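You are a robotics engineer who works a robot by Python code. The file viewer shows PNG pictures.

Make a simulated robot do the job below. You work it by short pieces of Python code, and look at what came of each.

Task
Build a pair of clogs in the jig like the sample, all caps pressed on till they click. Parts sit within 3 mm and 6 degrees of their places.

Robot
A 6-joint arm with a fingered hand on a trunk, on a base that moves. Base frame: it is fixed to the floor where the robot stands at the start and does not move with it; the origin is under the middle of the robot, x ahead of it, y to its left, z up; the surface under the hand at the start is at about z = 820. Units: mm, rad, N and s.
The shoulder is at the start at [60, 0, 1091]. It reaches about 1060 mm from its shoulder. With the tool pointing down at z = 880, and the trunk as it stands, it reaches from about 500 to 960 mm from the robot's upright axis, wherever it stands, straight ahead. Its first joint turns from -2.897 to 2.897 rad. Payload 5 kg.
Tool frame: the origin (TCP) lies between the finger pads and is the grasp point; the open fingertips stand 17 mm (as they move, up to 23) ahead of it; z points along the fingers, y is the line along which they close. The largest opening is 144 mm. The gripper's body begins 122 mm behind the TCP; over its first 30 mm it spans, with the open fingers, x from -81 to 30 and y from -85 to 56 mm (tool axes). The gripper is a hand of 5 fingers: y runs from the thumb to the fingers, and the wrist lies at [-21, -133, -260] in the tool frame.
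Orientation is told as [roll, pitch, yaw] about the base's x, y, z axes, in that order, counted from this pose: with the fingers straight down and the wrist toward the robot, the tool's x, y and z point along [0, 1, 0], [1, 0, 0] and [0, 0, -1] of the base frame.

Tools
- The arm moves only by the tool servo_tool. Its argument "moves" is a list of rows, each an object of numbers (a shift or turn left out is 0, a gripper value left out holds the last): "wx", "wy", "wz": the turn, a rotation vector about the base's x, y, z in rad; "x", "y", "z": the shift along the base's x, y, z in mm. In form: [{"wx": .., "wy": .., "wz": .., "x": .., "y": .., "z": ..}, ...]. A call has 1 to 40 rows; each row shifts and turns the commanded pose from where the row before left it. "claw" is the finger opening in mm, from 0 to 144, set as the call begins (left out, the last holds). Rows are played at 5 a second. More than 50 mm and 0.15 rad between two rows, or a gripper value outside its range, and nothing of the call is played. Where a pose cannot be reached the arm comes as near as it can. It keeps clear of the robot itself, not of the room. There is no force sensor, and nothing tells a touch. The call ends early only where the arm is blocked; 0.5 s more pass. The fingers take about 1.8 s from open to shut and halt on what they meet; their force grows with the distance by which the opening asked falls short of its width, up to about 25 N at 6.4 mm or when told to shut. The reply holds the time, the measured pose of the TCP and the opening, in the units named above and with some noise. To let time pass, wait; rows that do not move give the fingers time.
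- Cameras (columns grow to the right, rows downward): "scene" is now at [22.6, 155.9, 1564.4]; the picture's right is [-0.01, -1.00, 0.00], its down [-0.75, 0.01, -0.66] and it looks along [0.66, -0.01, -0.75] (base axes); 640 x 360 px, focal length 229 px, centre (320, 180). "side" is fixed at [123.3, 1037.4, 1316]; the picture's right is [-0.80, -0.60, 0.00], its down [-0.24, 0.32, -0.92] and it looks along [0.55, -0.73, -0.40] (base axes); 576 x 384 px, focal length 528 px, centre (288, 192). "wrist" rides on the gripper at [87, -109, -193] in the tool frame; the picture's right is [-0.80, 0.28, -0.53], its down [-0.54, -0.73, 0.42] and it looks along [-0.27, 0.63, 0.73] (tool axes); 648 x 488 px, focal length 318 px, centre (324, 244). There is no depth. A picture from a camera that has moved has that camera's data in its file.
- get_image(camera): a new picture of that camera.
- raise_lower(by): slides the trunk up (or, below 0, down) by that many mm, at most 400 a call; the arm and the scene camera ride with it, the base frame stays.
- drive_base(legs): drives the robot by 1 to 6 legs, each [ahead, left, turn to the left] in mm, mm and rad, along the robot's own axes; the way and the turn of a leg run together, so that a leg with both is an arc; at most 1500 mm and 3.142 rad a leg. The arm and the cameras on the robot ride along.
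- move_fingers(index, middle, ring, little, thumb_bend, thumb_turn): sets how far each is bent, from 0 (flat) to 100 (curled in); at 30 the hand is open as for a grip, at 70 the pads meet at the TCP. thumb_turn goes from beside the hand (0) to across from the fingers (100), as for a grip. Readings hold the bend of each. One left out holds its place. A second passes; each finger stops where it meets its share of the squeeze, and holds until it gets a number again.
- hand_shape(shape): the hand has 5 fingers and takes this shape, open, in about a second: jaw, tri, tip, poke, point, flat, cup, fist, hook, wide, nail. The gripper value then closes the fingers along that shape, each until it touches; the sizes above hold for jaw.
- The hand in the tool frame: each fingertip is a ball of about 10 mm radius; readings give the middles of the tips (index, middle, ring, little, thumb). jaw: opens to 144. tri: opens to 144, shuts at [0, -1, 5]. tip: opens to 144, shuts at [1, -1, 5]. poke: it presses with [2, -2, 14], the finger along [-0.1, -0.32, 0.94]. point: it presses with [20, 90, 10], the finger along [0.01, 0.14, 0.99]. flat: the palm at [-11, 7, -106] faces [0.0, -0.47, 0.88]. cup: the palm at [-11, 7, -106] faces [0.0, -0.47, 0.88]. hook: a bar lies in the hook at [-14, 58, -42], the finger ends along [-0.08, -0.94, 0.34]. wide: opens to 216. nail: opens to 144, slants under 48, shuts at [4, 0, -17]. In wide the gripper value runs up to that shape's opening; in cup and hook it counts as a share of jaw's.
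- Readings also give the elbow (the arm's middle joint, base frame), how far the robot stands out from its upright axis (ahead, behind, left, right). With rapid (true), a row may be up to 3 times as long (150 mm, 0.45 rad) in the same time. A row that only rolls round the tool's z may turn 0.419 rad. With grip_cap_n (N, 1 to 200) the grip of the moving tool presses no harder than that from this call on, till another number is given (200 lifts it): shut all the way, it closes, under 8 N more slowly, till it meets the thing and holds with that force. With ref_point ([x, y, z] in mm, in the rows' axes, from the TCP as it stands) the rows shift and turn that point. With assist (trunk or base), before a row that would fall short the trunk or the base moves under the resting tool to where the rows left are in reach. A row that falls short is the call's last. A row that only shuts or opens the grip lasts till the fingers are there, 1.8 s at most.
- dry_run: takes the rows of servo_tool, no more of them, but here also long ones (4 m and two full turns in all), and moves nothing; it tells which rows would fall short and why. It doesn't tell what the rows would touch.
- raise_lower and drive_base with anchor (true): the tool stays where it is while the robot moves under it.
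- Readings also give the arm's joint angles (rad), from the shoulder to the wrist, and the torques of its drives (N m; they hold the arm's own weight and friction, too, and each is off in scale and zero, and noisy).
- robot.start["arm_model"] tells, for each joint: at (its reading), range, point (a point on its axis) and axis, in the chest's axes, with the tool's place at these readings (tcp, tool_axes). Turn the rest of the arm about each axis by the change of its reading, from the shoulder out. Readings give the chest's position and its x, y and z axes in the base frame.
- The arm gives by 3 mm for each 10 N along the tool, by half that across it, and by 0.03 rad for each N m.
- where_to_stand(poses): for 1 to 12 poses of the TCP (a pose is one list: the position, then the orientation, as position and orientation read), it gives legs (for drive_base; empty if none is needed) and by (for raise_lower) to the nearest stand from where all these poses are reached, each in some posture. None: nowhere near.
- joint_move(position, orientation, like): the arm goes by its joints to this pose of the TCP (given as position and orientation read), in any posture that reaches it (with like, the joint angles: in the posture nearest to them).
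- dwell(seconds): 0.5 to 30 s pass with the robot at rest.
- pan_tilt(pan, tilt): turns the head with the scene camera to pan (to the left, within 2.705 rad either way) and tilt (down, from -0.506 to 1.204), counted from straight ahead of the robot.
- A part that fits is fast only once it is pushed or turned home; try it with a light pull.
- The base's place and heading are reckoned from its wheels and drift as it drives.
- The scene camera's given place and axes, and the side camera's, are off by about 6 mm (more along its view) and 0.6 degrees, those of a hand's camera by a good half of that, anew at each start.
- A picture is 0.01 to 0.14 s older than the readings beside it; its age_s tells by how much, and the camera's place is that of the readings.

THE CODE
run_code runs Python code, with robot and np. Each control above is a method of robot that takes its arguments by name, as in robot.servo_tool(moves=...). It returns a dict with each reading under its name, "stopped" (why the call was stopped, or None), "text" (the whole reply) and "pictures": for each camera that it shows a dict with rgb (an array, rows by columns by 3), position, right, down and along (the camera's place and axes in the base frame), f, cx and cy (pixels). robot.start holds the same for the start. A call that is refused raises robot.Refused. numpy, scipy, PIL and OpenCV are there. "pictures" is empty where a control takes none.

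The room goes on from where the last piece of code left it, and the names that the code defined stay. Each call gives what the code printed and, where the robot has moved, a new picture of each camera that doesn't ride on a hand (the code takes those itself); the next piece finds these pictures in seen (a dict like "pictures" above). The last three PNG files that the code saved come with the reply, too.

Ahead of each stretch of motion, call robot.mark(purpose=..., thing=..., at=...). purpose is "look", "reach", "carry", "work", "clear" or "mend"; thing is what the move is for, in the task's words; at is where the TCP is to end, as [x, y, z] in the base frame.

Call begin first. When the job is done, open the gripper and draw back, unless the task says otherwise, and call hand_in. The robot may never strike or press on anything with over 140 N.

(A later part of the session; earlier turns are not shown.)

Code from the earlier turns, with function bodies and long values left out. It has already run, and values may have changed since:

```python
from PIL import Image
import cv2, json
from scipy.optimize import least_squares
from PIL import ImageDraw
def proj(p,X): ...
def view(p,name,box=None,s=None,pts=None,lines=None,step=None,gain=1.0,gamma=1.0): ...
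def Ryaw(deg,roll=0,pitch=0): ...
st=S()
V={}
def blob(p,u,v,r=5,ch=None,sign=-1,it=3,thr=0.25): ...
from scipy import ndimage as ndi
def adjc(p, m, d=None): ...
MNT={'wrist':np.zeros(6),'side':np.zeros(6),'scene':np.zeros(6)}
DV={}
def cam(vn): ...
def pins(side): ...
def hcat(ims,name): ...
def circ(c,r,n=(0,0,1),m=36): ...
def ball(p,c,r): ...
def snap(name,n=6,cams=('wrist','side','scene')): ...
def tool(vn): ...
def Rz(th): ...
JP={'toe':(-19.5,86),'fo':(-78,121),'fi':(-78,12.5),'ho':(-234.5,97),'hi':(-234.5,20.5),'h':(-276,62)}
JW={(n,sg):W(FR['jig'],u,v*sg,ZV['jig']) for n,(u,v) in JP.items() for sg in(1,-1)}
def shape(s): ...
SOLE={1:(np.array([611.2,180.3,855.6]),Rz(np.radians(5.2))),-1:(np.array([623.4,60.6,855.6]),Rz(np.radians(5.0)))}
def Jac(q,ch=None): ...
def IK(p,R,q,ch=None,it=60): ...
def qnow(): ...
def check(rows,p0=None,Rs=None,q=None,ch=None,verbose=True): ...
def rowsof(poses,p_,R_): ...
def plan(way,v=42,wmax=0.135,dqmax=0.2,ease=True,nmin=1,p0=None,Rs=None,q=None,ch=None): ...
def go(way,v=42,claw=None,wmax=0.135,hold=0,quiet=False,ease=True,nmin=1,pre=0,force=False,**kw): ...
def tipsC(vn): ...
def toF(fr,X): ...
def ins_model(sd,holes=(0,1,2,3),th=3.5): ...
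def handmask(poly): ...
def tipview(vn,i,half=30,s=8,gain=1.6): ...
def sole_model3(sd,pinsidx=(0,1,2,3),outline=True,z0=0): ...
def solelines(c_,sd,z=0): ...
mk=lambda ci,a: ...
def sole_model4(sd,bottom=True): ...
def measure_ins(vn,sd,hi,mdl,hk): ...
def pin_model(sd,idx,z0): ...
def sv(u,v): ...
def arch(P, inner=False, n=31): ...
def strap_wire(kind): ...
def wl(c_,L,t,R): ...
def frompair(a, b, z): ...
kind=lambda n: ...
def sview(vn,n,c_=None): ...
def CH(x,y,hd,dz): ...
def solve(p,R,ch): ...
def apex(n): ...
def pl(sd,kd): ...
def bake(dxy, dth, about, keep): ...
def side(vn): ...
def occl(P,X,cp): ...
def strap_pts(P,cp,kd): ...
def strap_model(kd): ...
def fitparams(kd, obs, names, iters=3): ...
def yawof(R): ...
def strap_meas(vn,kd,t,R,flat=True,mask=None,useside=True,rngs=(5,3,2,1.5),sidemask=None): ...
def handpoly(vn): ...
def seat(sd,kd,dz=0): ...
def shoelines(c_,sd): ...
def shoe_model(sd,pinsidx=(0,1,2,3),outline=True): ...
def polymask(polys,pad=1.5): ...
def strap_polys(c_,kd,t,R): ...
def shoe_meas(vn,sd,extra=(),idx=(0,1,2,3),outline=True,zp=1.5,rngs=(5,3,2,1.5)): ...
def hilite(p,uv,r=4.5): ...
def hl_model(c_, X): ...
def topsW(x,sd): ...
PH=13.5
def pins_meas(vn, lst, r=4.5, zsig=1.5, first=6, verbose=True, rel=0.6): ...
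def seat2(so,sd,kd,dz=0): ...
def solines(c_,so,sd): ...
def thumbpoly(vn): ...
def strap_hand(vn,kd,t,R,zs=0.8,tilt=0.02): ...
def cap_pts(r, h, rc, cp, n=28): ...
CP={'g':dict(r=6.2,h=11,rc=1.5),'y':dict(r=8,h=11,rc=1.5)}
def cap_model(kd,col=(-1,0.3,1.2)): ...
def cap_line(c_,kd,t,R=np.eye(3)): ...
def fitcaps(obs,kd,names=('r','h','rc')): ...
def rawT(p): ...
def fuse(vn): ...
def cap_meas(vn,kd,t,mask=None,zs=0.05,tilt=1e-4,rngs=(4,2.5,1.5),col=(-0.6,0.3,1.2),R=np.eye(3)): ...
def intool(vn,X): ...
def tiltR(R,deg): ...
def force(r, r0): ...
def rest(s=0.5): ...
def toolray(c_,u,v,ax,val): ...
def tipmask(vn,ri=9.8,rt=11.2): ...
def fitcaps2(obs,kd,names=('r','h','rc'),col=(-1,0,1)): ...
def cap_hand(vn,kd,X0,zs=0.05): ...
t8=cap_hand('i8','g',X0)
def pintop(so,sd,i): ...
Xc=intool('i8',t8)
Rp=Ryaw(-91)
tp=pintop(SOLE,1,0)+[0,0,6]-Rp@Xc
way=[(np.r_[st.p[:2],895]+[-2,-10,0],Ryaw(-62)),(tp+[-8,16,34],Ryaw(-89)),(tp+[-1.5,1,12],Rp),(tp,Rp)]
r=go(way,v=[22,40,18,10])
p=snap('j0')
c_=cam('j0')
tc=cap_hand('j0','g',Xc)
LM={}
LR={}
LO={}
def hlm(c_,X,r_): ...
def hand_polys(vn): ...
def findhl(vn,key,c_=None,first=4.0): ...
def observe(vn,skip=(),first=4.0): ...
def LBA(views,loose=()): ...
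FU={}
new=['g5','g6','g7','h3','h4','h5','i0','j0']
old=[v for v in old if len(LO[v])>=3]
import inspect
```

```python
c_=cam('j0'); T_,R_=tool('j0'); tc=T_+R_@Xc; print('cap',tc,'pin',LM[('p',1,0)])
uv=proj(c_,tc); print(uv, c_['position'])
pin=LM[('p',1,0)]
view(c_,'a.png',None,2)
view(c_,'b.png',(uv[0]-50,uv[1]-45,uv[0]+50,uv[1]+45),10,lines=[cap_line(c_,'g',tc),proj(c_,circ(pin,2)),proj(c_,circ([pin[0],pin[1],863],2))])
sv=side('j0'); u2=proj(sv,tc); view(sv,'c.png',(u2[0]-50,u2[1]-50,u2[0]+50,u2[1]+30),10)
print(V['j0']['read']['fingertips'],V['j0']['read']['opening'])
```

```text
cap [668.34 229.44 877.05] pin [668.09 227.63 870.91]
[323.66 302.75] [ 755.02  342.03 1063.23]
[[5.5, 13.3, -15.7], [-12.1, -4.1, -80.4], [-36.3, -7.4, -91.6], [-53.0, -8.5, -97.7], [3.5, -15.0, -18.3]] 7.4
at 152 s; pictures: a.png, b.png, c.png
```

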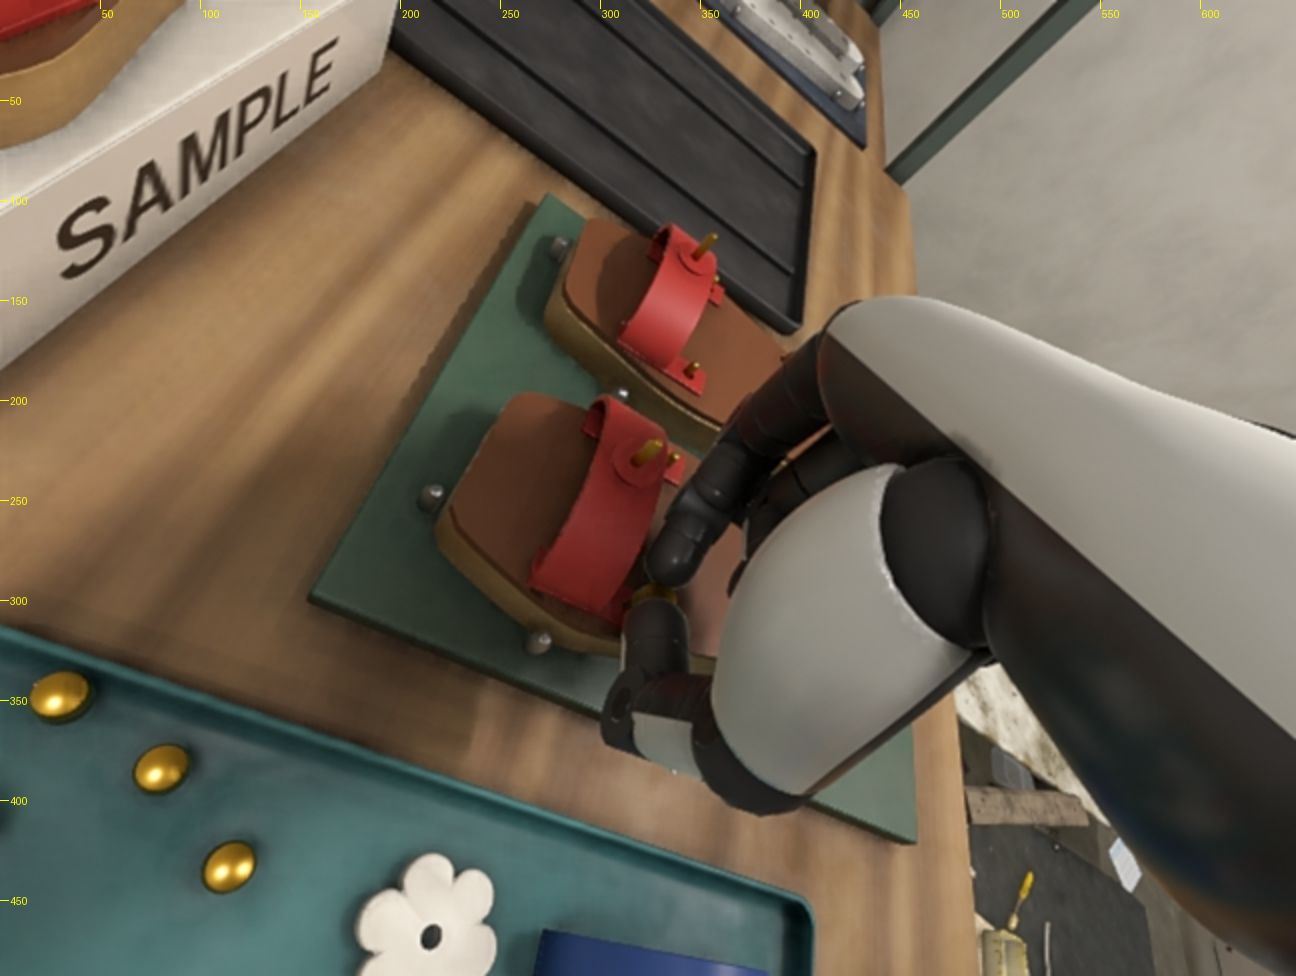

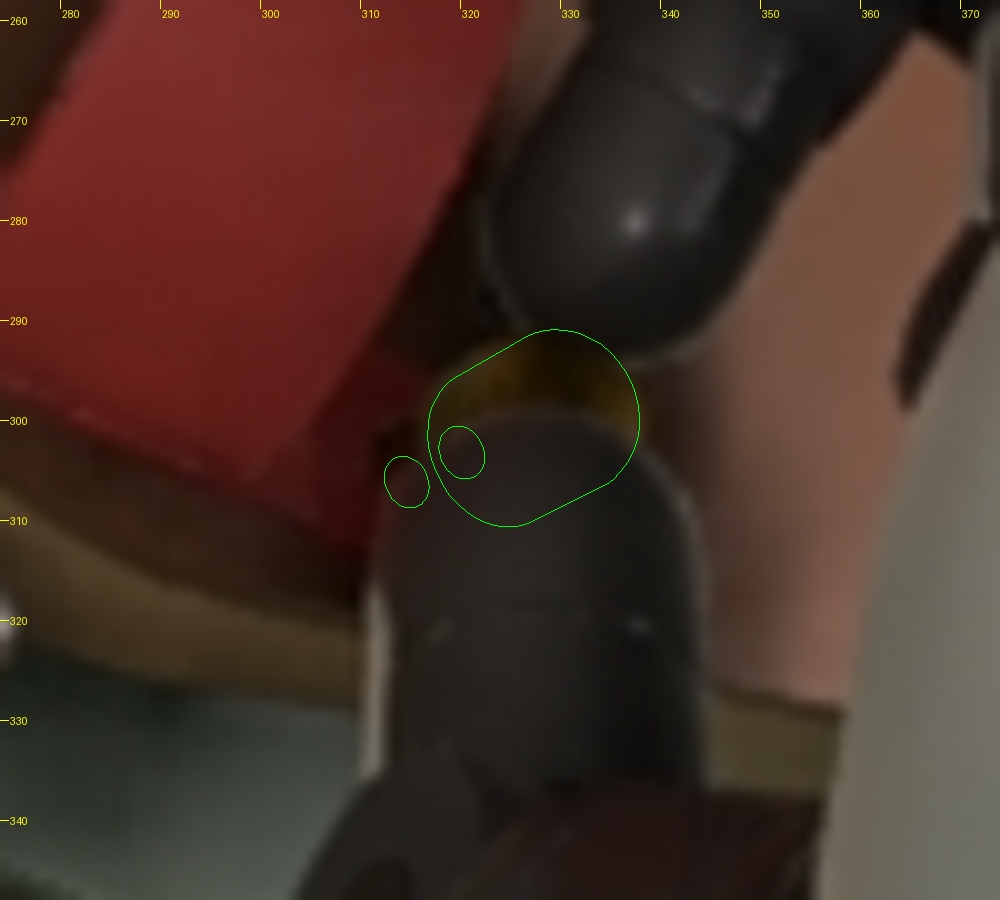

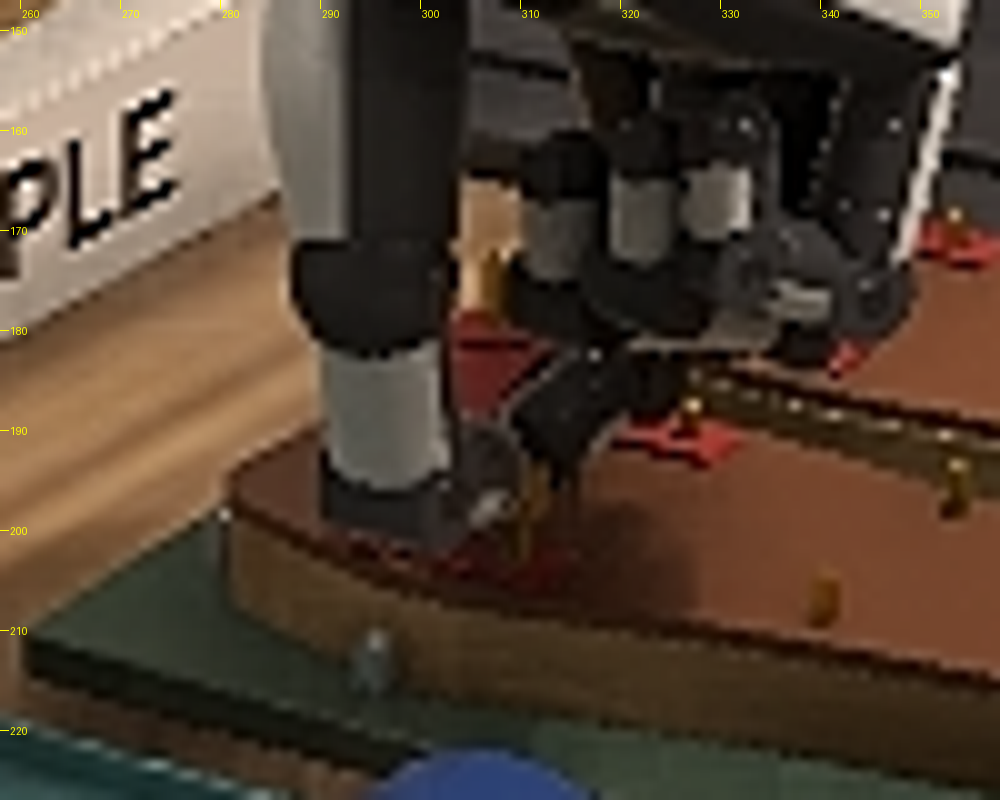

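```python
def loc(vn,skip=(),prior=(0.7,0.0012),it=2,verbose=True):
    fuse(vn); D0=DV[vn].copy(); FU[vn]=D0.copy(); p=V[vn]
    for k in range(it):
        observe(vn,skip,first=4.0 if k==0 else 2.8); keys=list(LO[vn])
        if not keys: print('no landmarks'); return
        X=np.array([LM[k_] for k_ in keys]); rr=np.array([LR[k_] for k_ in keys]); U=np.array([LO[vn][k_] for k_ in keys])
        def res(d):
            c_=adjc(p,MNT['wrist'],d); e=d-D0
            return np.r_[((proj(c_,hlm(c_,X,rr))-U)/(0.14+0.06*rr[:,None])).ravel(),e[:3]/prior[0],e[3:]/prior[1]]
        s=least_squares(res,D0,loss='soft_l1',x_scale=[1,1,1,.003,.003,.003]); DV[vn]=s.x
    c_=cam(vn); e=proj(c_,hlm(c_,X,rr))-U
    if verbose: print('loc',vn,len(keys),np.round((DV[vn]-D0)*[1,1,1,57.3,57.3,57.3],2),'rms',round(float(np.sqrt((e**2).mean())),2),[(k_,np.round(q,1).tolist()) for k_,q in zip(keys,e) if np.linalg.norm(q)>0.7])
def capW(vn,X=None):
    T_,R_=tool(vn); return T_+R_@(Xc if X is None else X)
pin=LM[('p',1,0)]; tc=capW('j0')
goal=np.array([pin[0],pin[1],874.4])
robot.mark(purpose='carry',thing='gold cap',at=(st.p+goal-tc-[0,0,11]).tolist())
go([(st.p+goal-tc,None)],v=10,hold=2)
snap('j1'); loc('j1',skip=[('p',1,0)]); tc=capW('j1'); print('cap',tc,'d',tc-pin)
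t2=cap_hand('j1','g',Xc); print(t2-pin,intool('j1',t2))
c_=cam('j1'); uv=proj(c_,tc)
view(c_,'b.png',(uv[0]-30,uv[1]-30,uv[0]+30,uv[1]+30),14,lines=[cap_line(c_,'g',tc),proj(c_,circ(pin,2)),proj(c_,circ([pin[0],pin[1],863],2))],gamma=0.6)
sv=side('j1'); u2=proj(sv,tc); view(sv,'c.png',(u2[0]-30,u2[1]-30,u2[0]+30,u2[1]+20),14,gamma=0.7)
```

```text
t 152.7 pos [664.7, 225.9, 870.2] rpy [ -0.46  -0.34 -90.87] err [1.4 0.6 1.5] open 7.4 stopped None
loc j1 9 [ 0.79  0.25 -0.39  0.03 -0.03  0.02] rms 0.23 [(('j', -1, 'toe'), [0.7, 0.3])]
cap [668.15 227.92 874.59] d [0.07 0.29 3.68]
fit [668.09 227.34 874.59] rpy [0. 0. 0.] n 8 med px 0.22 sd [0.19 0.29 0.02 0.   0.   0.  ]
[ 0.   -0.29  3.68] [ 3.94 -0.49 -6.42]
at 153 s; pictures: scene, side, b.png, c.png
```

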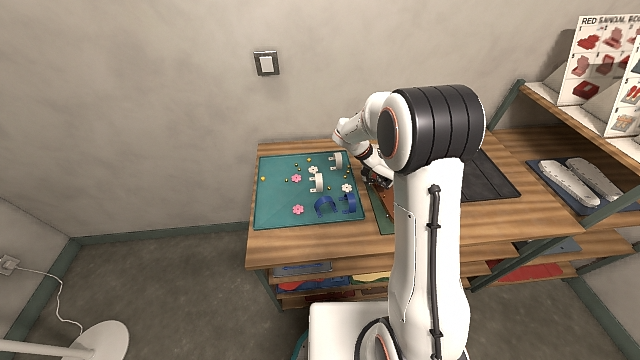

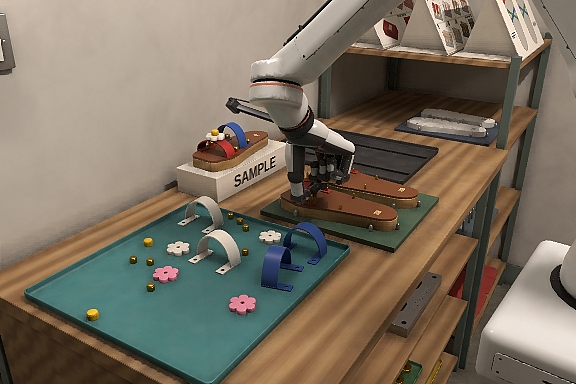

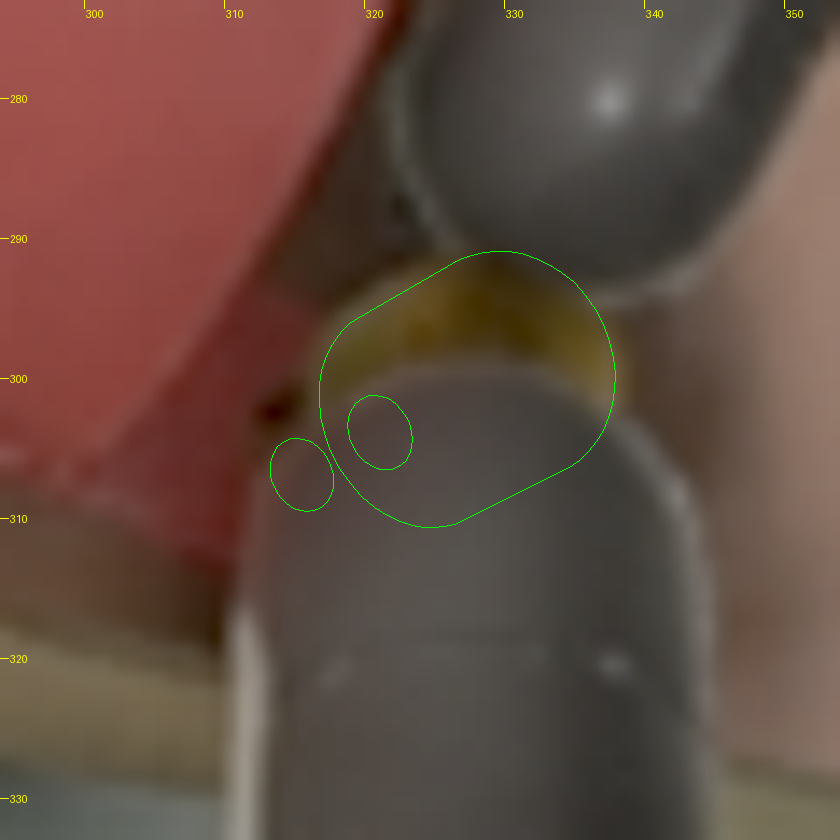

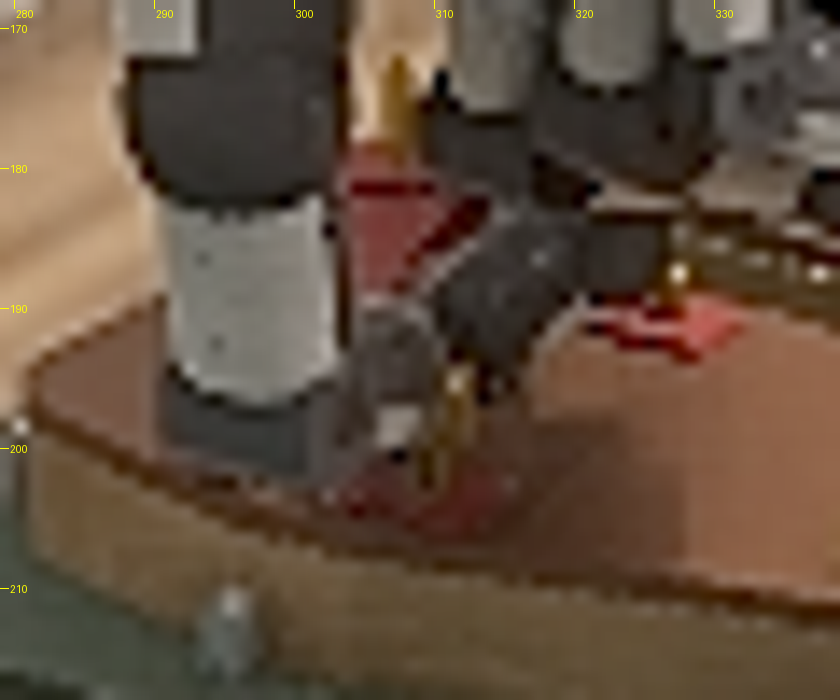

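```python
def avgread(vn):
    return V[vn]['read']
r0=st.last
robot.mark(purpose='work',thing='gold cap',at=(st.p-[0,0,11.5]).tolist())
r=go([(st.p+[0,0,-6.0],None)],v=2.5,ease=False,hold=1)
print('force',force(r,r0), r['fingertips'][0],r['fingertips'][4])
snap('j2'); loc('j2',skip=[('p',1,0)]); tc=capW('j2'); print('cap',tc,'d',tc-pin)
t2=cap_hand('j2','g',Xc); print(t2-pin,intool('j2',t2))
def capview(vn,tc,pin,kd='g',zt=863,name='b.png'):
    c_=cam(vn); uv=proj(c_,tc)
    a=view(c_,None,(uv[0]-30,uv[1]-30,uv[0]+30,uv[1]+30),11,lines=[cap_line(c_,kd,tc),proj(c_,circ(pin,2)),proj(c_,circ([pin[0],pin[1],zt],2))],gamma=0.6)
    sv=side(vn); u2=proj(sv,tc); b=view(sv,None,(u2[0]-30,u2[1]-36,u2[0]+30,u2[1]+24),11,gamma=0.7)
    hcat([a,b],name)
capview('j2',tc,pin)
```

```text
t 153.7 pos [663.7, 227.1, 864.2] rpy [ -0.29  -0.29 -90.99] err [0.4 1.8 1.5] open 7.0 stopped None
force (array([ 1.04, -0.94,  1.01]), 1.7391456633274784) [5.5, 13.3, -15.7] [3.1, -15.5, -18.1]
loc j2 9 [-0.33 -0.17 -0.52  0.03 -0.02  0.  ] rms 0.21 []
cap [667.43 228.07 868.97] d [-0.66  0.43 -1.95]
fit [669.17 227.49 868.97] rpy [-0. -0.  0.] n 3 med px 0.11 sd [1.29 1.87 0.03 0.   0.   0.  ]
[ 1.09 -0.15 -1.95] [ 5.75 -0.52 -6.43]
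at 154 s; pictures: scene, side, b.png
```

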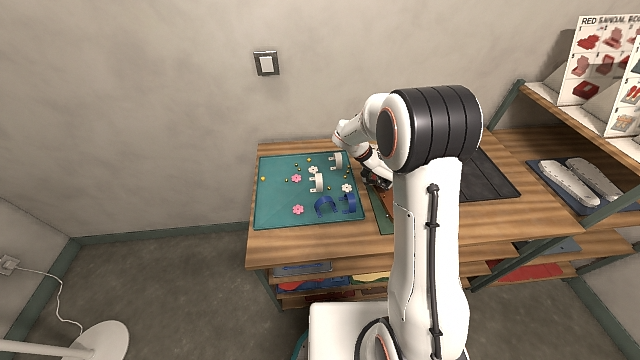

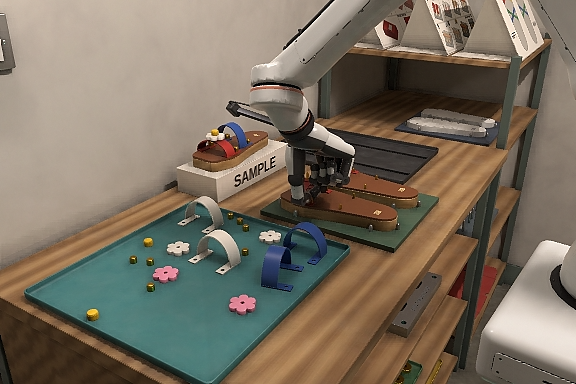

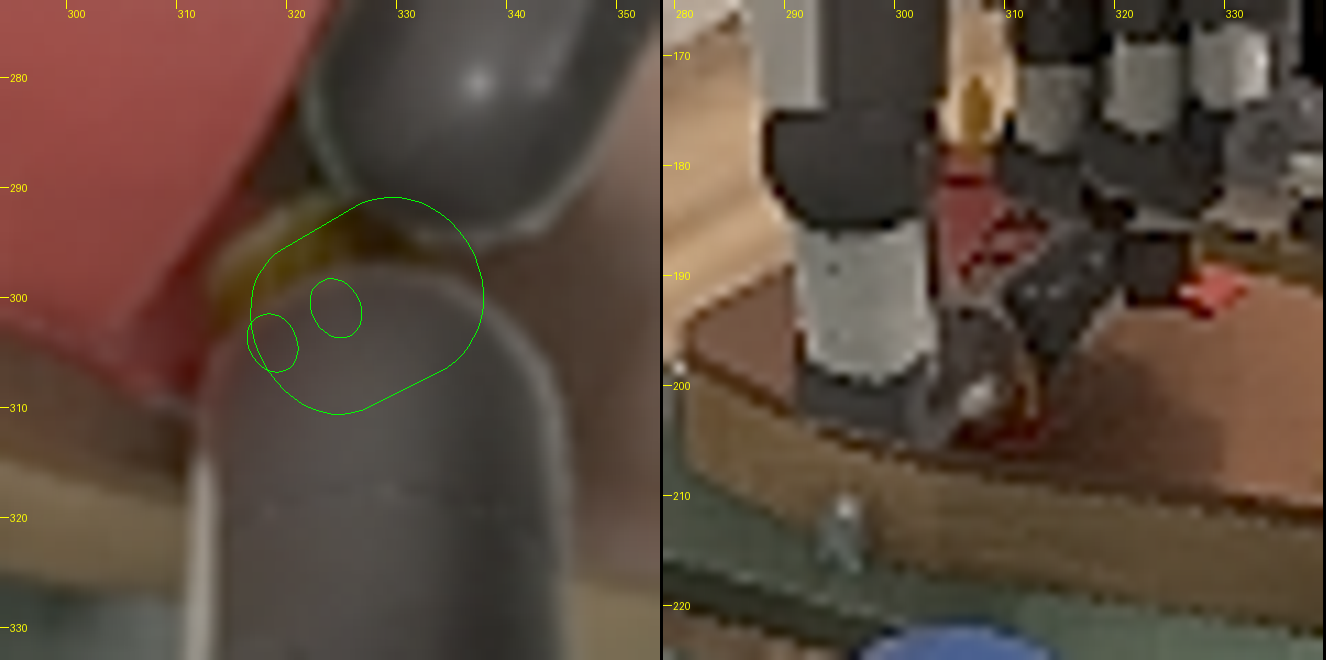

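```python
ims=[]
for vn in ('j1','j2'):
    c_=cam(vn); f=tipsC(vn)
    ims.append(view(c_,None,(300,270,350,320),14,gamma=0.5,lines=[ball(c_,f[0],10),ball(c_,f[4],11)]))
    print(vn,V[vn]['read']['fingertips'],V[vn]['read']['bend'],V[vn]['read']['opening'])
hcat(ims,'a.png')
c_=cam('j2')
for d in ([1,0,0],[0,1,0],[0,0,1]): print(d,proj(c_,tc+np.array(d))-proj(c_,tc))
ims=[]
for vn in ('j0','j1','j2'):
    sv=side(vn); ims.append(view(sv,None,(298,185,322,210),19,gamma=0.6))
hcat(ims,'b.png')
for d in ([1,0,0],[0,1,0],[0,0,1]): print(d,proj(sv,tc+np.array(d))-proj(sv,tc))
print(proj(sv,pin))
```

```text
j1 [[5.5, 13.3, -15.7], [-12.1, -4.1, -80.4], [-36.3, -7.4, -91.6], [-53.0, -8.5, -97.7], [3.5, -15.0, -18.3]] [74.0, 100.0, 100.0, 100.0, 53.0, 100.0] 7.4
j2 [[5.5, 13.3, -15.7], [-12.1, -4.1, -80.4], [-36.3, -7.4, -91.6], [-53.0, -8.5, -97.7], [3.1, -15.5, -18.1]] [74.0, 100.0, 100.0, 100.0, 54.0, 100.0] 7.0
[1, 0, 0] [-1.1  -0.67]
[0, 1, 0] [-0.38  1.17]
[0, 0, 1] [ 0.74 -0.4 ]
[1, 0, 0] [-0.4  -0.13]
[0, 1, 0] [-0.28  0.16]
[0, 0, 1] [ 0.01 -0.45]
[308.74 199.75]
at 154 s; pictures: a.png, b.png
```

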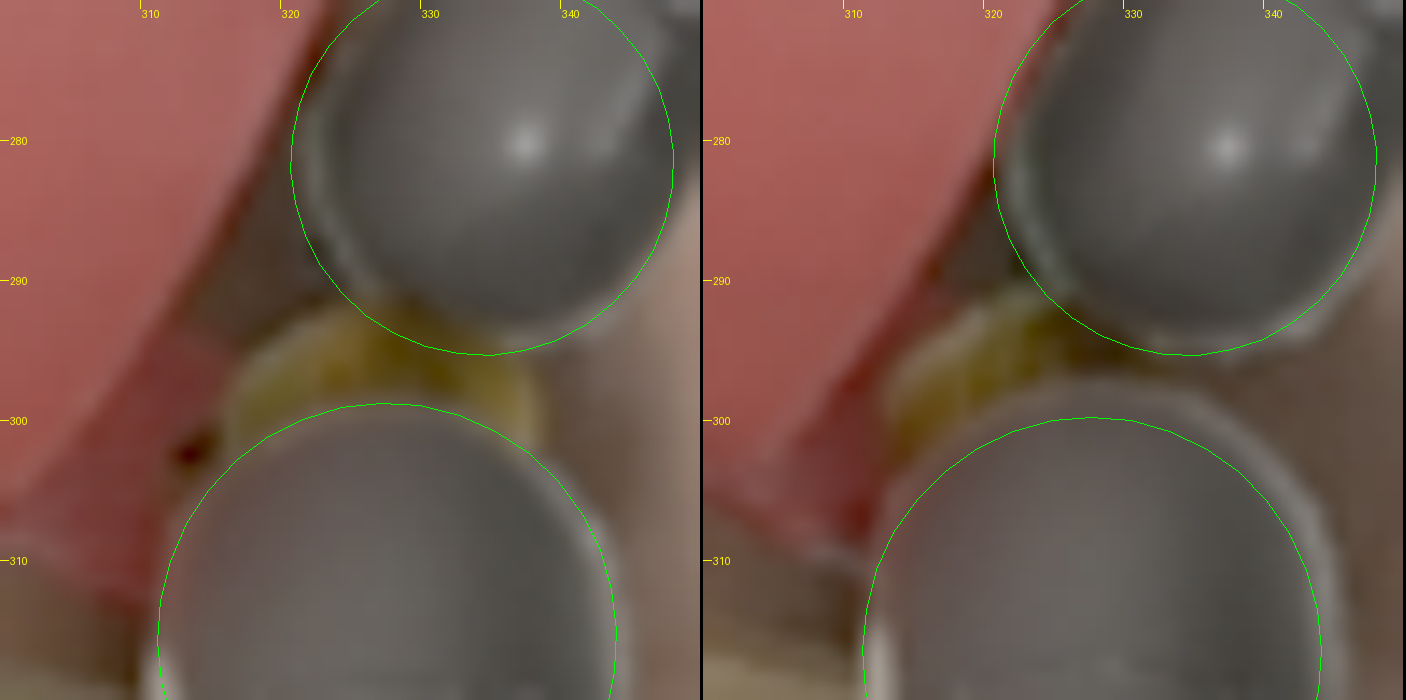

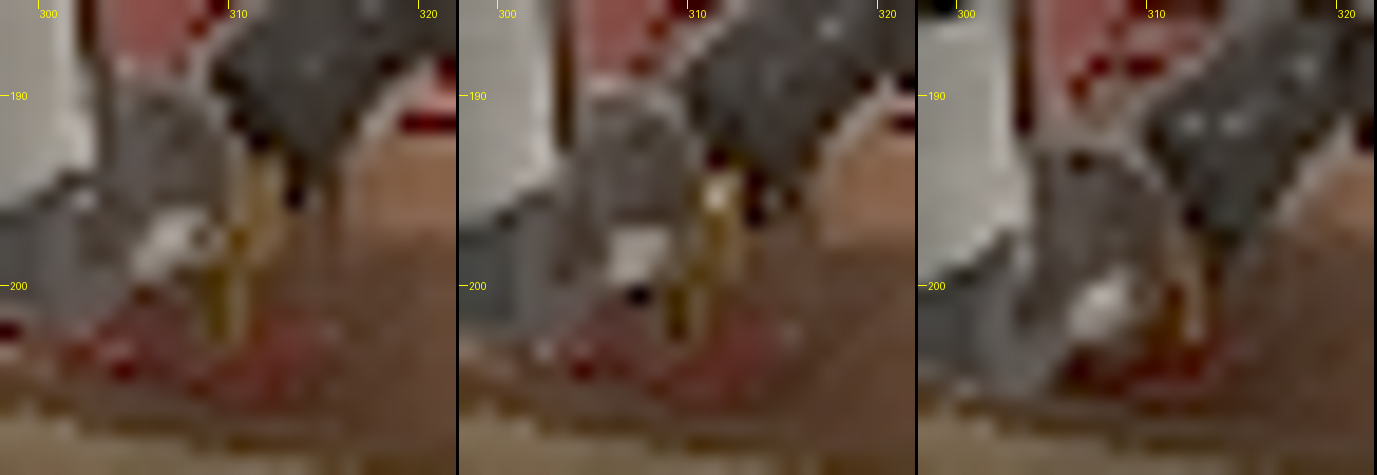

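```python
r=go([(st.p+[0.4,-0.3,-4.0],None)],v=1.5,ease=False,hold=1,claw=0,grip_cap_n=20)
print('force',force(r,r0), r['fingertips'][0],r['fingertips'][4])
snap('j3'); loc('j3',skip=[('p',1,0)]); tc=capW('j3'); print('cap',tc,'d',tc-pin,'cmd',st.p,'tool',tool('j3')[0])
print('force',force(V['j3']['read'],V['j1']['read']))
def capview2(vns,pin,zs,kd='g',name='a.png'):
    ims=[];im2=[]
    for vn in vns:
        c_=cam(vn); uv=proj(c_,[pin[0],pin[1],zs[0]+6])
        ims.append(view(c_,None,(uv[0]-22,uv[1]-22,uv[0]+22,uv[1]+22),int(min(15,1400/44/len(vns))),lines=[cap_line(c_,kd,np.array([pin[0],pin[1],z])) for z in zs],gamma=0.5))
        sv=side(vn); u2=proj(sv,[pin[0],pin[1],zs[0]+6]); im2.append(view(sv,None,(u2[0]-12,u2[1]-14,u2[0]+12,u2[1]+10),int(min(15,1400/44/len(vns))*44/24),gamma=0.6))
    hcat(ims,name); hcat(im2,'b.png')
capview2(['j2','j3'],pin,[863])
```

```text
t 155.0 pos [665.4, 226.2, 862.5] rpy [ -0.17  -0.17 -90.99] err [1.7 1.2 3.8] open 6.2 stopped None
force (array([-1.28,  0.71,  9.27]), 8.360930287097101) [4.9, 11.6, -15.9] [2.0, -14.9, -18.0]
loc j3 9 [-0.26 -0.63 -0.2   0.05  0.01  0.03] rms 0.39 [(('t', 1), [1.2, 0.0]), (('j', 1, 'fo'), [0.3, -1.0])]
cap [667.64 227.27 868.14] d [-0.44 -0.37 -2.77] cmd [663.65 224.97 858.73] tool [663.61 226.24 861.74]
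force (array([-1.28,  0.71,  9.27]), 8.360930287097101)
at 155 s; pictures: scene, side, a.png, b.png
```

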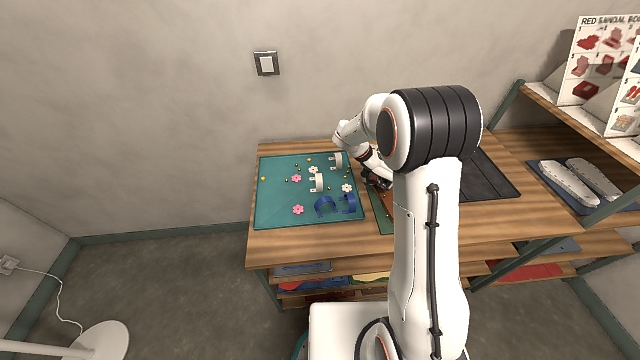

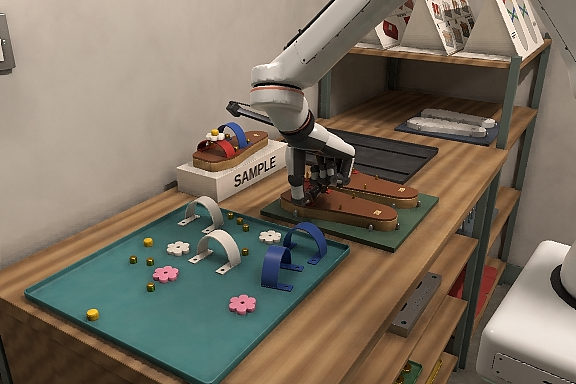

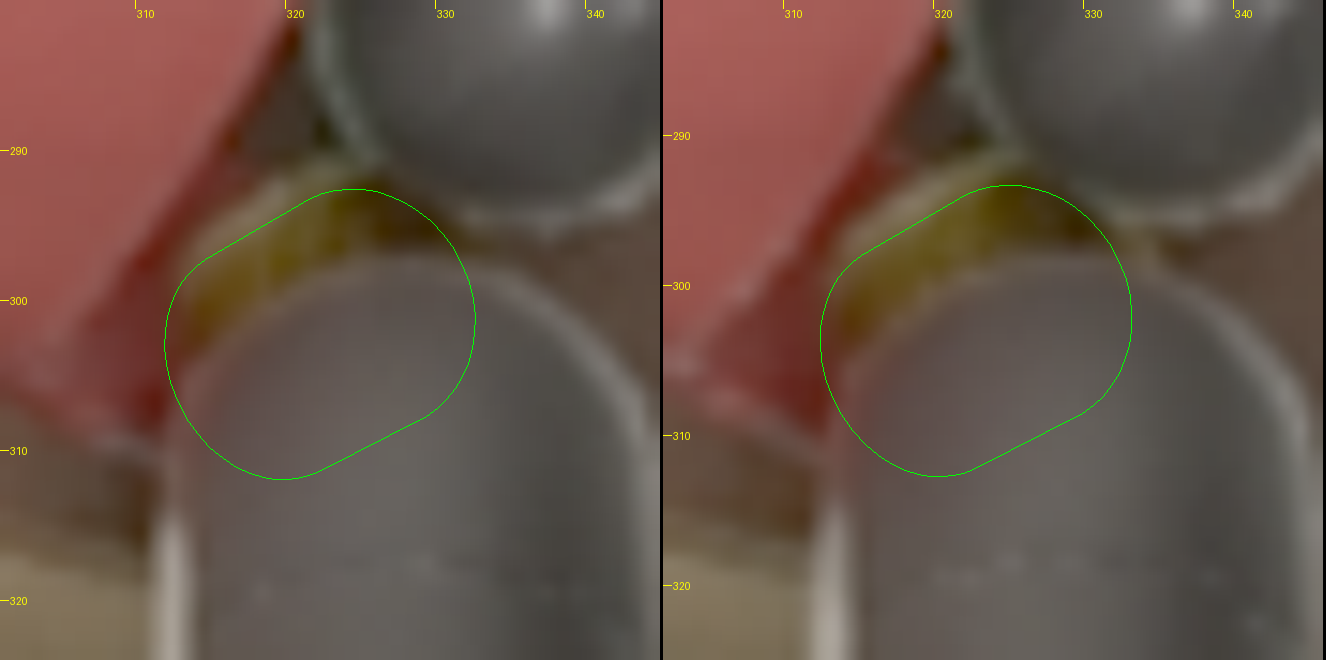

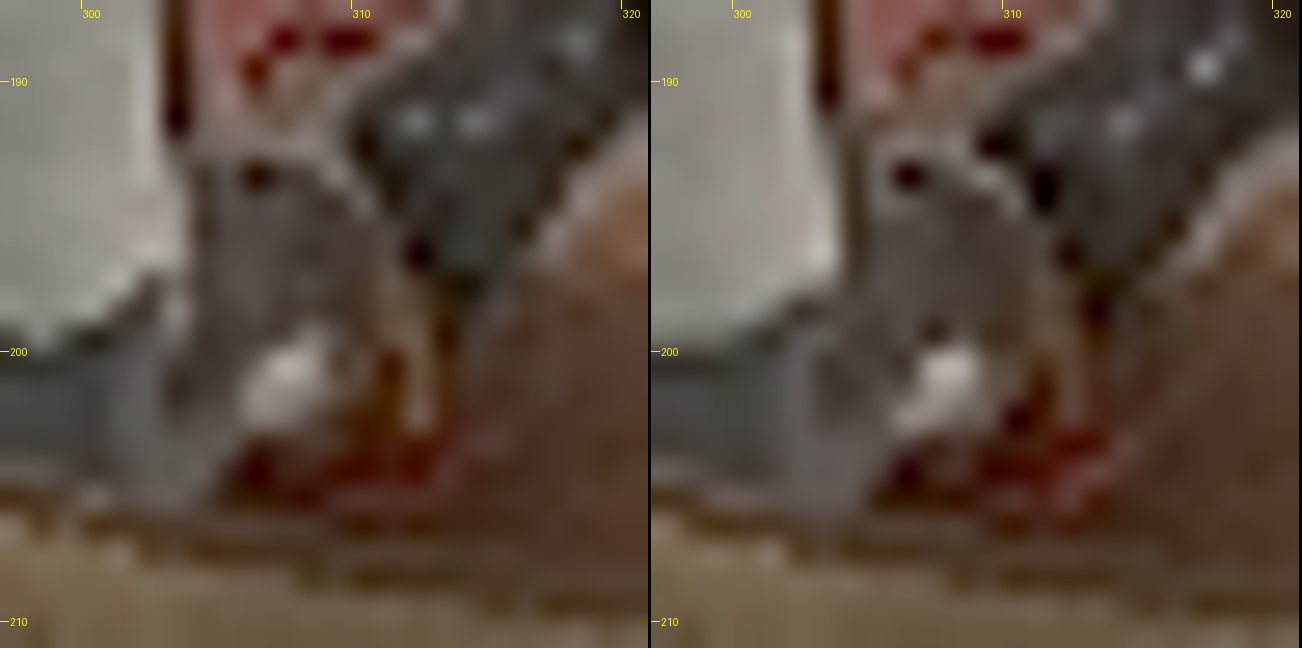

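```python
r=go([(st.p+[0,0,-4.0],None)],v=1.5,ease=False,hold=1)
print('force',force(r,r0), r['fingertips'][0],r['fingertips'][4],r['bend'])
snap('j4'); loc('j4',skip=[('p',1,0)]); tc=capW('j4'); print('cap',tc,'d',tc-pin,'cmd',st.p,'tool',tool('j4')[0])
capview2(['j3','j4'],pin,[863])
```

```text
t 155.9 pos [663.0, 225.8, 860.8] rpy [ -0.11  -0.29 -91.04] err [-0.7  0.8  6.1] open 7.2 stopped None
force (array([-4.28, -0.64, 15.38]), 12.198121279866887) [6.5, 12.0, -15.6] [1.3, -14.0, -19.4] [74.0, 100.0, 100.0, 100.0, 53.0, 100.0]
loc j4 9 [ 0.66 -0.17 -0.28 -0.01  0.    0.11] rms 0.32 [(('j', 1, 'fo'), [1.0, -0.8])]
cap [666.61 227.18 867.04] d [-1.48 -0.45 -3.87] cmd [663.65 224.97 854.73] tool [662.59 226.16 860.63]
at 156 s; pictures: scene, side, a.png, b.png
```

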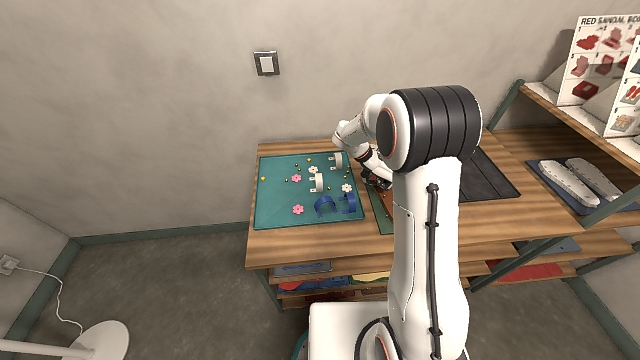

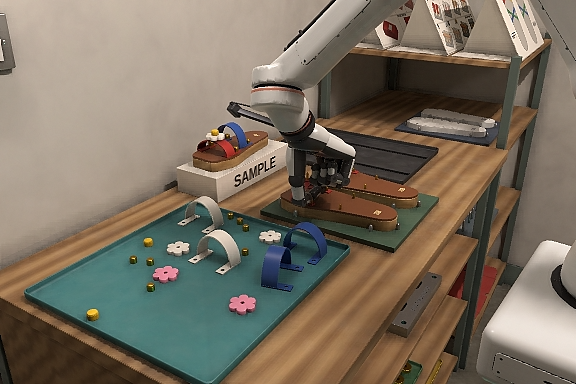

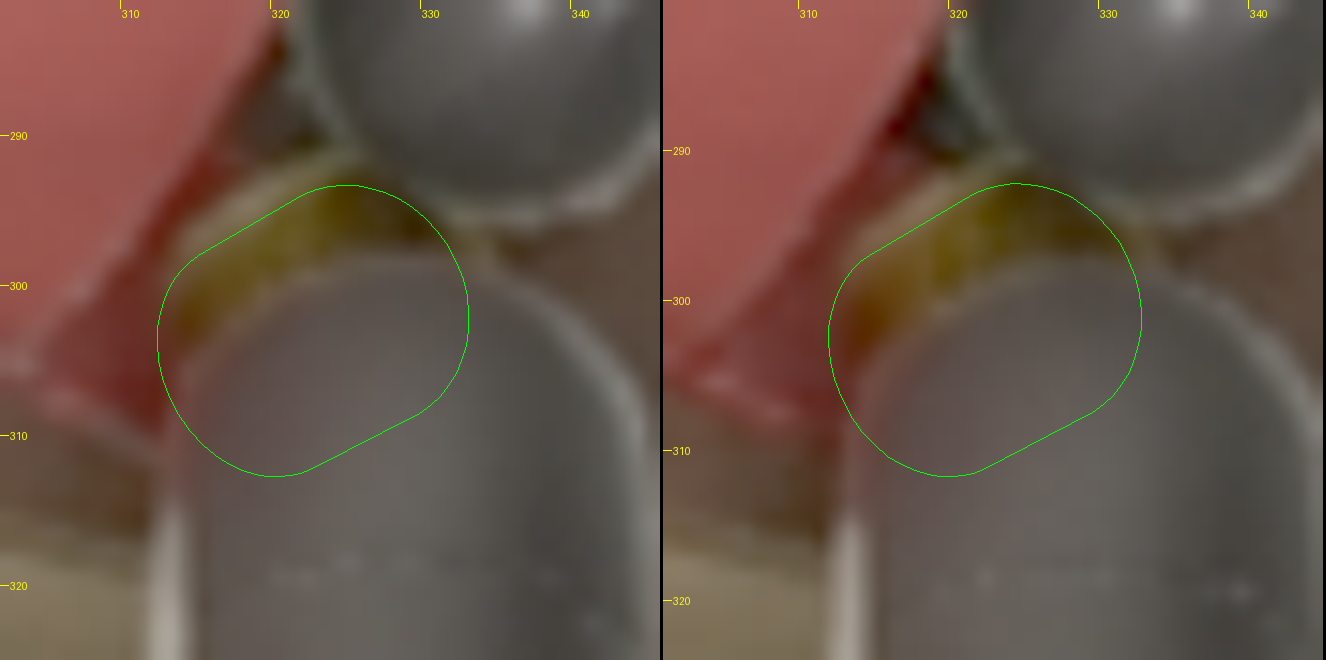

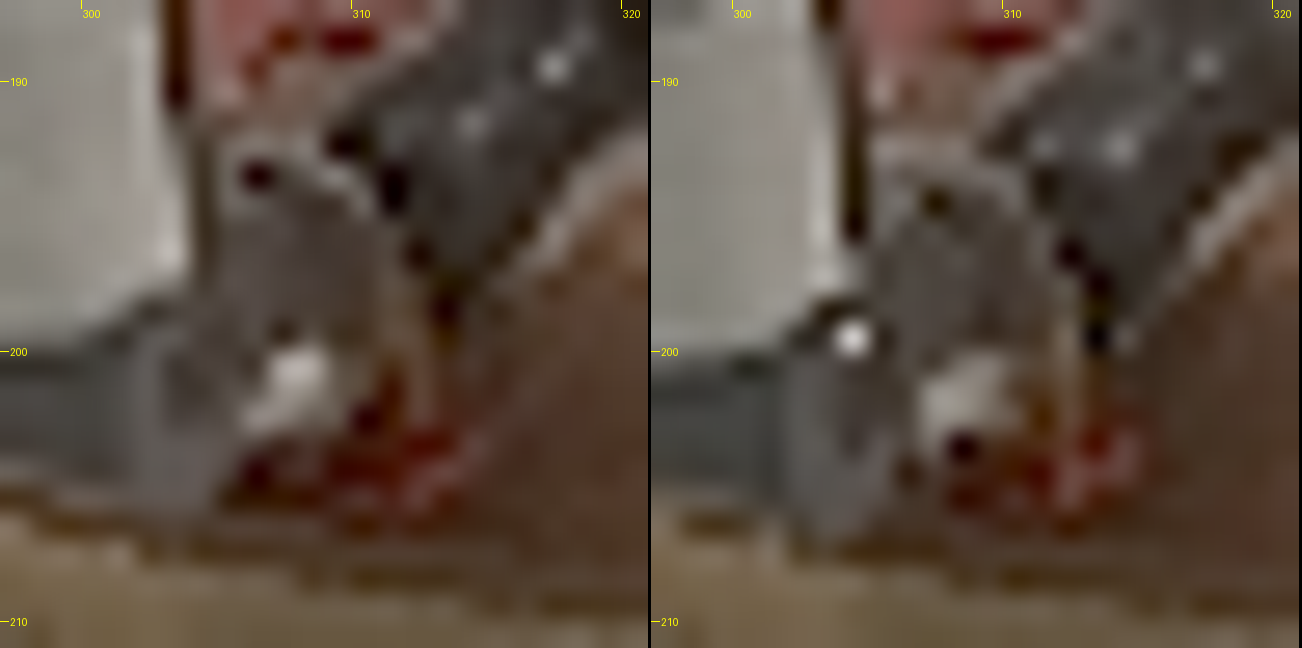

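```python
def warp(vn,ref,X,half=20,s=11,gamma=0.5):
    # picture vn seen as from picture ref, on the plane through X square to the view
    c0=cam(ref);c1=cam(vn); uv=proj(c0,X); g=(np.arange(2*half*s)+.5)/s-half; U,W=np.meshgrid(uv[0]+g,uv[1]+g)
    d=c0['along']+((U-c0['cx'])/c0['f'])[...,None]*c0['right']+((W-c0['cy'])/c0['f'])[...,None]*c0['down']; P=c0['position']+d*((np.array(X)-c0['position'])@c0['along'])
    q=proj(c1,P)-0.5; a=np.stack([ndi.map_coordinates(np.array(c1['rgb'],float)[...,k],[q[...,1],q[...,0]],order=3) for k in range(3)],-1)
    return a
ims=[]
for vn in ('j2','j3','j4'):
    a=warp(vn,'j2',pin+[0,0,-3]); im=Image.fromarray((255*np.clip(a/110,0,1)**0.7).astype(np.uint8)); d=ImageDraw.Draw(im)
    for k in range(0,440,55): d.line([k,0,k,440],fill=(0,90,0)); d.line([0,k,440,k],fill=(0,90,0))
    ims.append(im)
hcat(ims,'a.png')
ims=[]
for vn in ('j1','j2','j3','j4'):
    c_=cam(vn); print(vn,{k_:np.round(proj(c_,hlm(c_,LM[k_],LR[k_]))-q,1).tolist() for k_,q in LO[vn].items()})
view(cam('j4'),'b.png',(200,100,400,340),4.4,gamma=0.8)
```

```text
j1 {('p', 1, 1): [-0.0, -0.1], ('t', 1): [0.2, 0.0], ('j', 1, 'toe'): [-0.0, 0.0], ('j', 1, 'fo'): [-0.3, 0.1], ('p', -1, 0): [-0.3, -0.4], ('p', -1, 1): [-0.1, -0.0], ('t', -1): [0.0, 0.1], ('j', -1, 'toe'): [0.7, 0.3], ('j', -1, 'fi'): [-0.1, 0.1]}
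j2 {('p', 1, 1): [-0.0, 0.0], ('t', 1): [0.6, 0.3], ('j', 1, 'toe'): [0.1, -0.1], ('j', 1, 'fo'): [-0.2, -0.3], ('p', -1, 0): [-0.2, -0.2], ('p', -1, 1): [0.0, 0.2], ('t', -1): [-0.1, -0.0], ('j', -1, 'toe'): [-0.2, -0.0], ('j', -1, 'fi'): [0.1, 0.1]}
j3 {('p', 1, 1): [-0.0, 0.2], ('t', 1): [1.2, 0.0], ('j', 1, 'toe'): [-0.4, 0.1], ('j', 1, 'fo'): [0.3, -1.0], ('p', -1, 0): [-0.1, -0.2], ('p', -1, 1): [-0.0, 0.2], ('t', -1): [-0.2, -0.1], ('j', -1, 'toe'): [0.0, 0.2], ('j', -1, 'fi'): [0.0, -0.1]}
j4 {('p', 1, 1): [0.1, 0.2], ('t', 1): [-0.2, 0.0], ('j', 1, 'toe'): [-0.2, 0.2], ('j', 1, 'fo'): [1.0, -0.8], ('p', -1, 0): [-0.0, -0.1], ('p', -1, 1): [0.0, -0.1], ('t', -1): [-0.1, 0.1], ('j', -1, 'toe'): [-0.3, -0.1], ('j', -1, 'fi'): [0.1, -0.0]}
at 156 s; pictures: a.png, b.png
```

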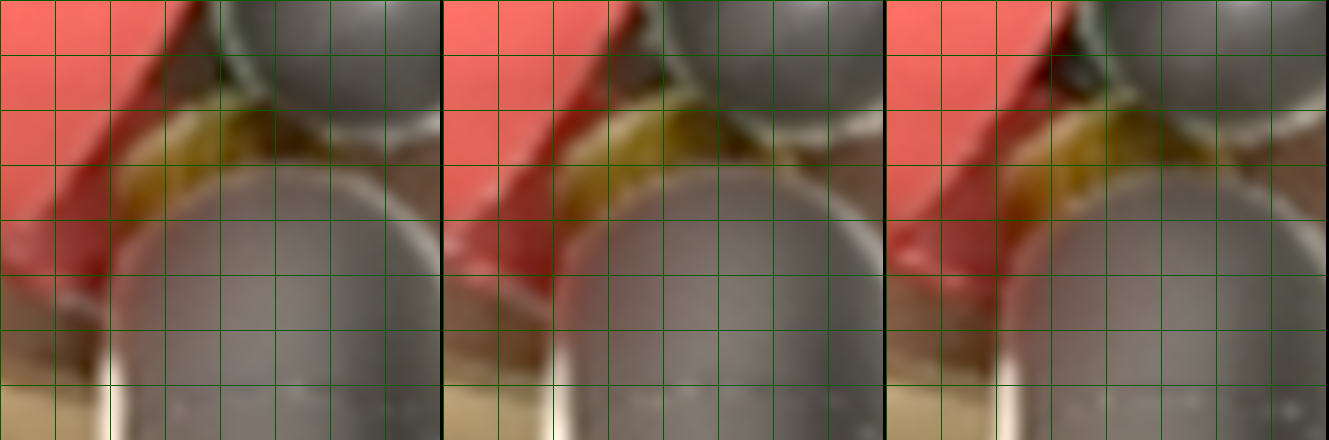

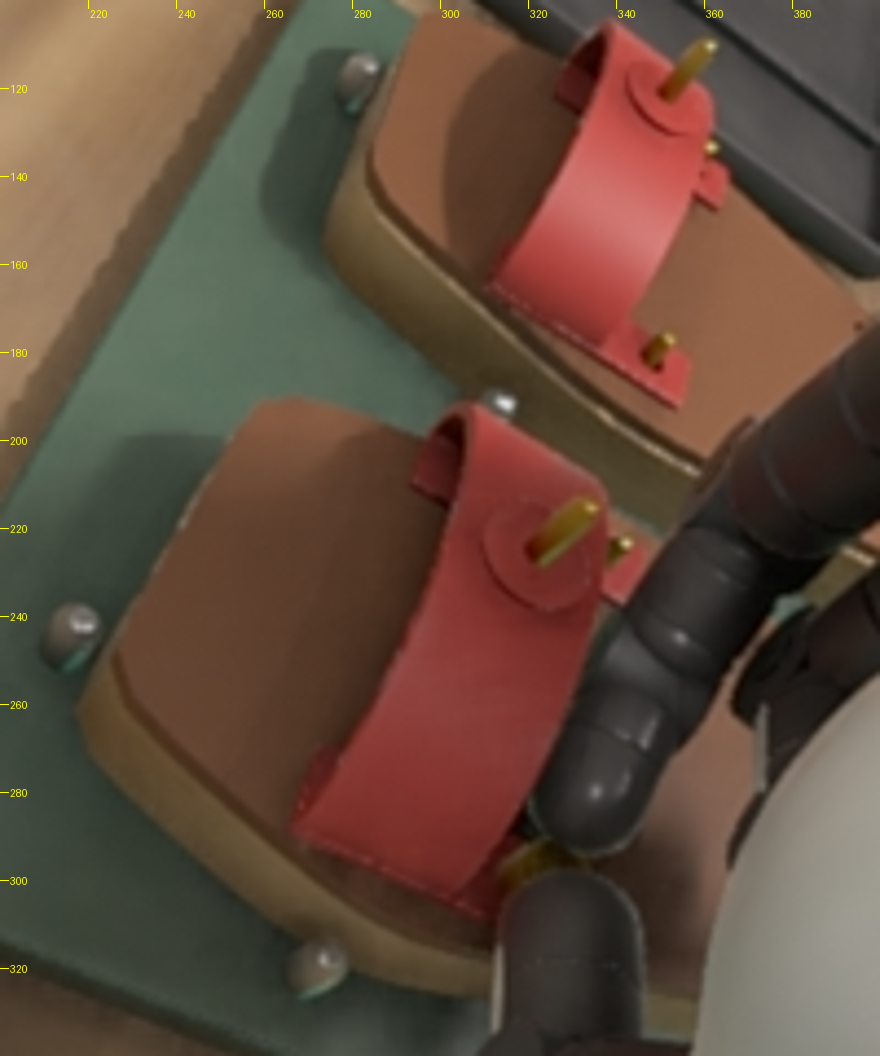

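```python
r=go([(st.p+[0.6,0,6.4+3.0],None)],v=3.2,ease=False,hold=1,claw=0,grip_cap_n=6)
print('force',force(r,r0), r['fingertips'][0],r['fingertips'][4],r['bend'])
snap('j5'); loc('j5',skip=[('p',1,0),('p',1,1),('t',1)]); tc=capW('j5'); print('cmd',st.p,'tool',tool('j5')[0])
c_=cam('j5')
for k_ in (('p',1,1),('t',1)): print(k_,findhl('j5',k_)-proj(c_,hlm(c_,LM[k_],LR[k_])))
def warps(vns,ref,X,name='a.png',half=20,gain=110):
    ims=[]; s=int(1400/len(vns)/2/half); n=2*half*s
    for vn in vns:
        a=warp(vn,ref,X,half,s); im=Image.fromarray((255*np.clip(a/gain,0,1)**0.7).astype(np.uint8)); d=ImageDraw.Draw(im)
        for k in range(0,n,5*s): d.line([k,0,k,n],fill=(0,90,0)); d.line([0,k,n,k],fill=(0,90,0))
        ims.append(im)
    hcat(ims,name)
warps(['j2','j4','j5'],'j2',pin+[0,0,-3])
view(cam('j5'),'b.png',(200,100,400,340),4.4,gamma=0.8)
```

```text
t 157.0 pos [663.9, 227.3, 863.2] rpy [ -0.34  -0.23 -90.99] err [-0.4  2.3 -0.9] open 5.1 stopped None
force (array([ 0.55, -0.82, -2.2 ]), -1.8291265773985905) [5.5, 11.7, -16.2] [4.0, -15.4, -18.3] [74.0, 100.0, 100.0, 100.0, 53.0, 100.0]
loc j5 7 [ 0.25 -0.74 -0.07 -0.03 -0.03 -0.02] rms 0.16 []
cmd [664.25 224.97 864.13] tool [663.29 226.84 862.94]
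('p', 1, 1) [-0.99 -0.4 ]
('t', 1) [-1.59 -0.56]
at 157 s; pictures: scene, side, a.png, b.png
```

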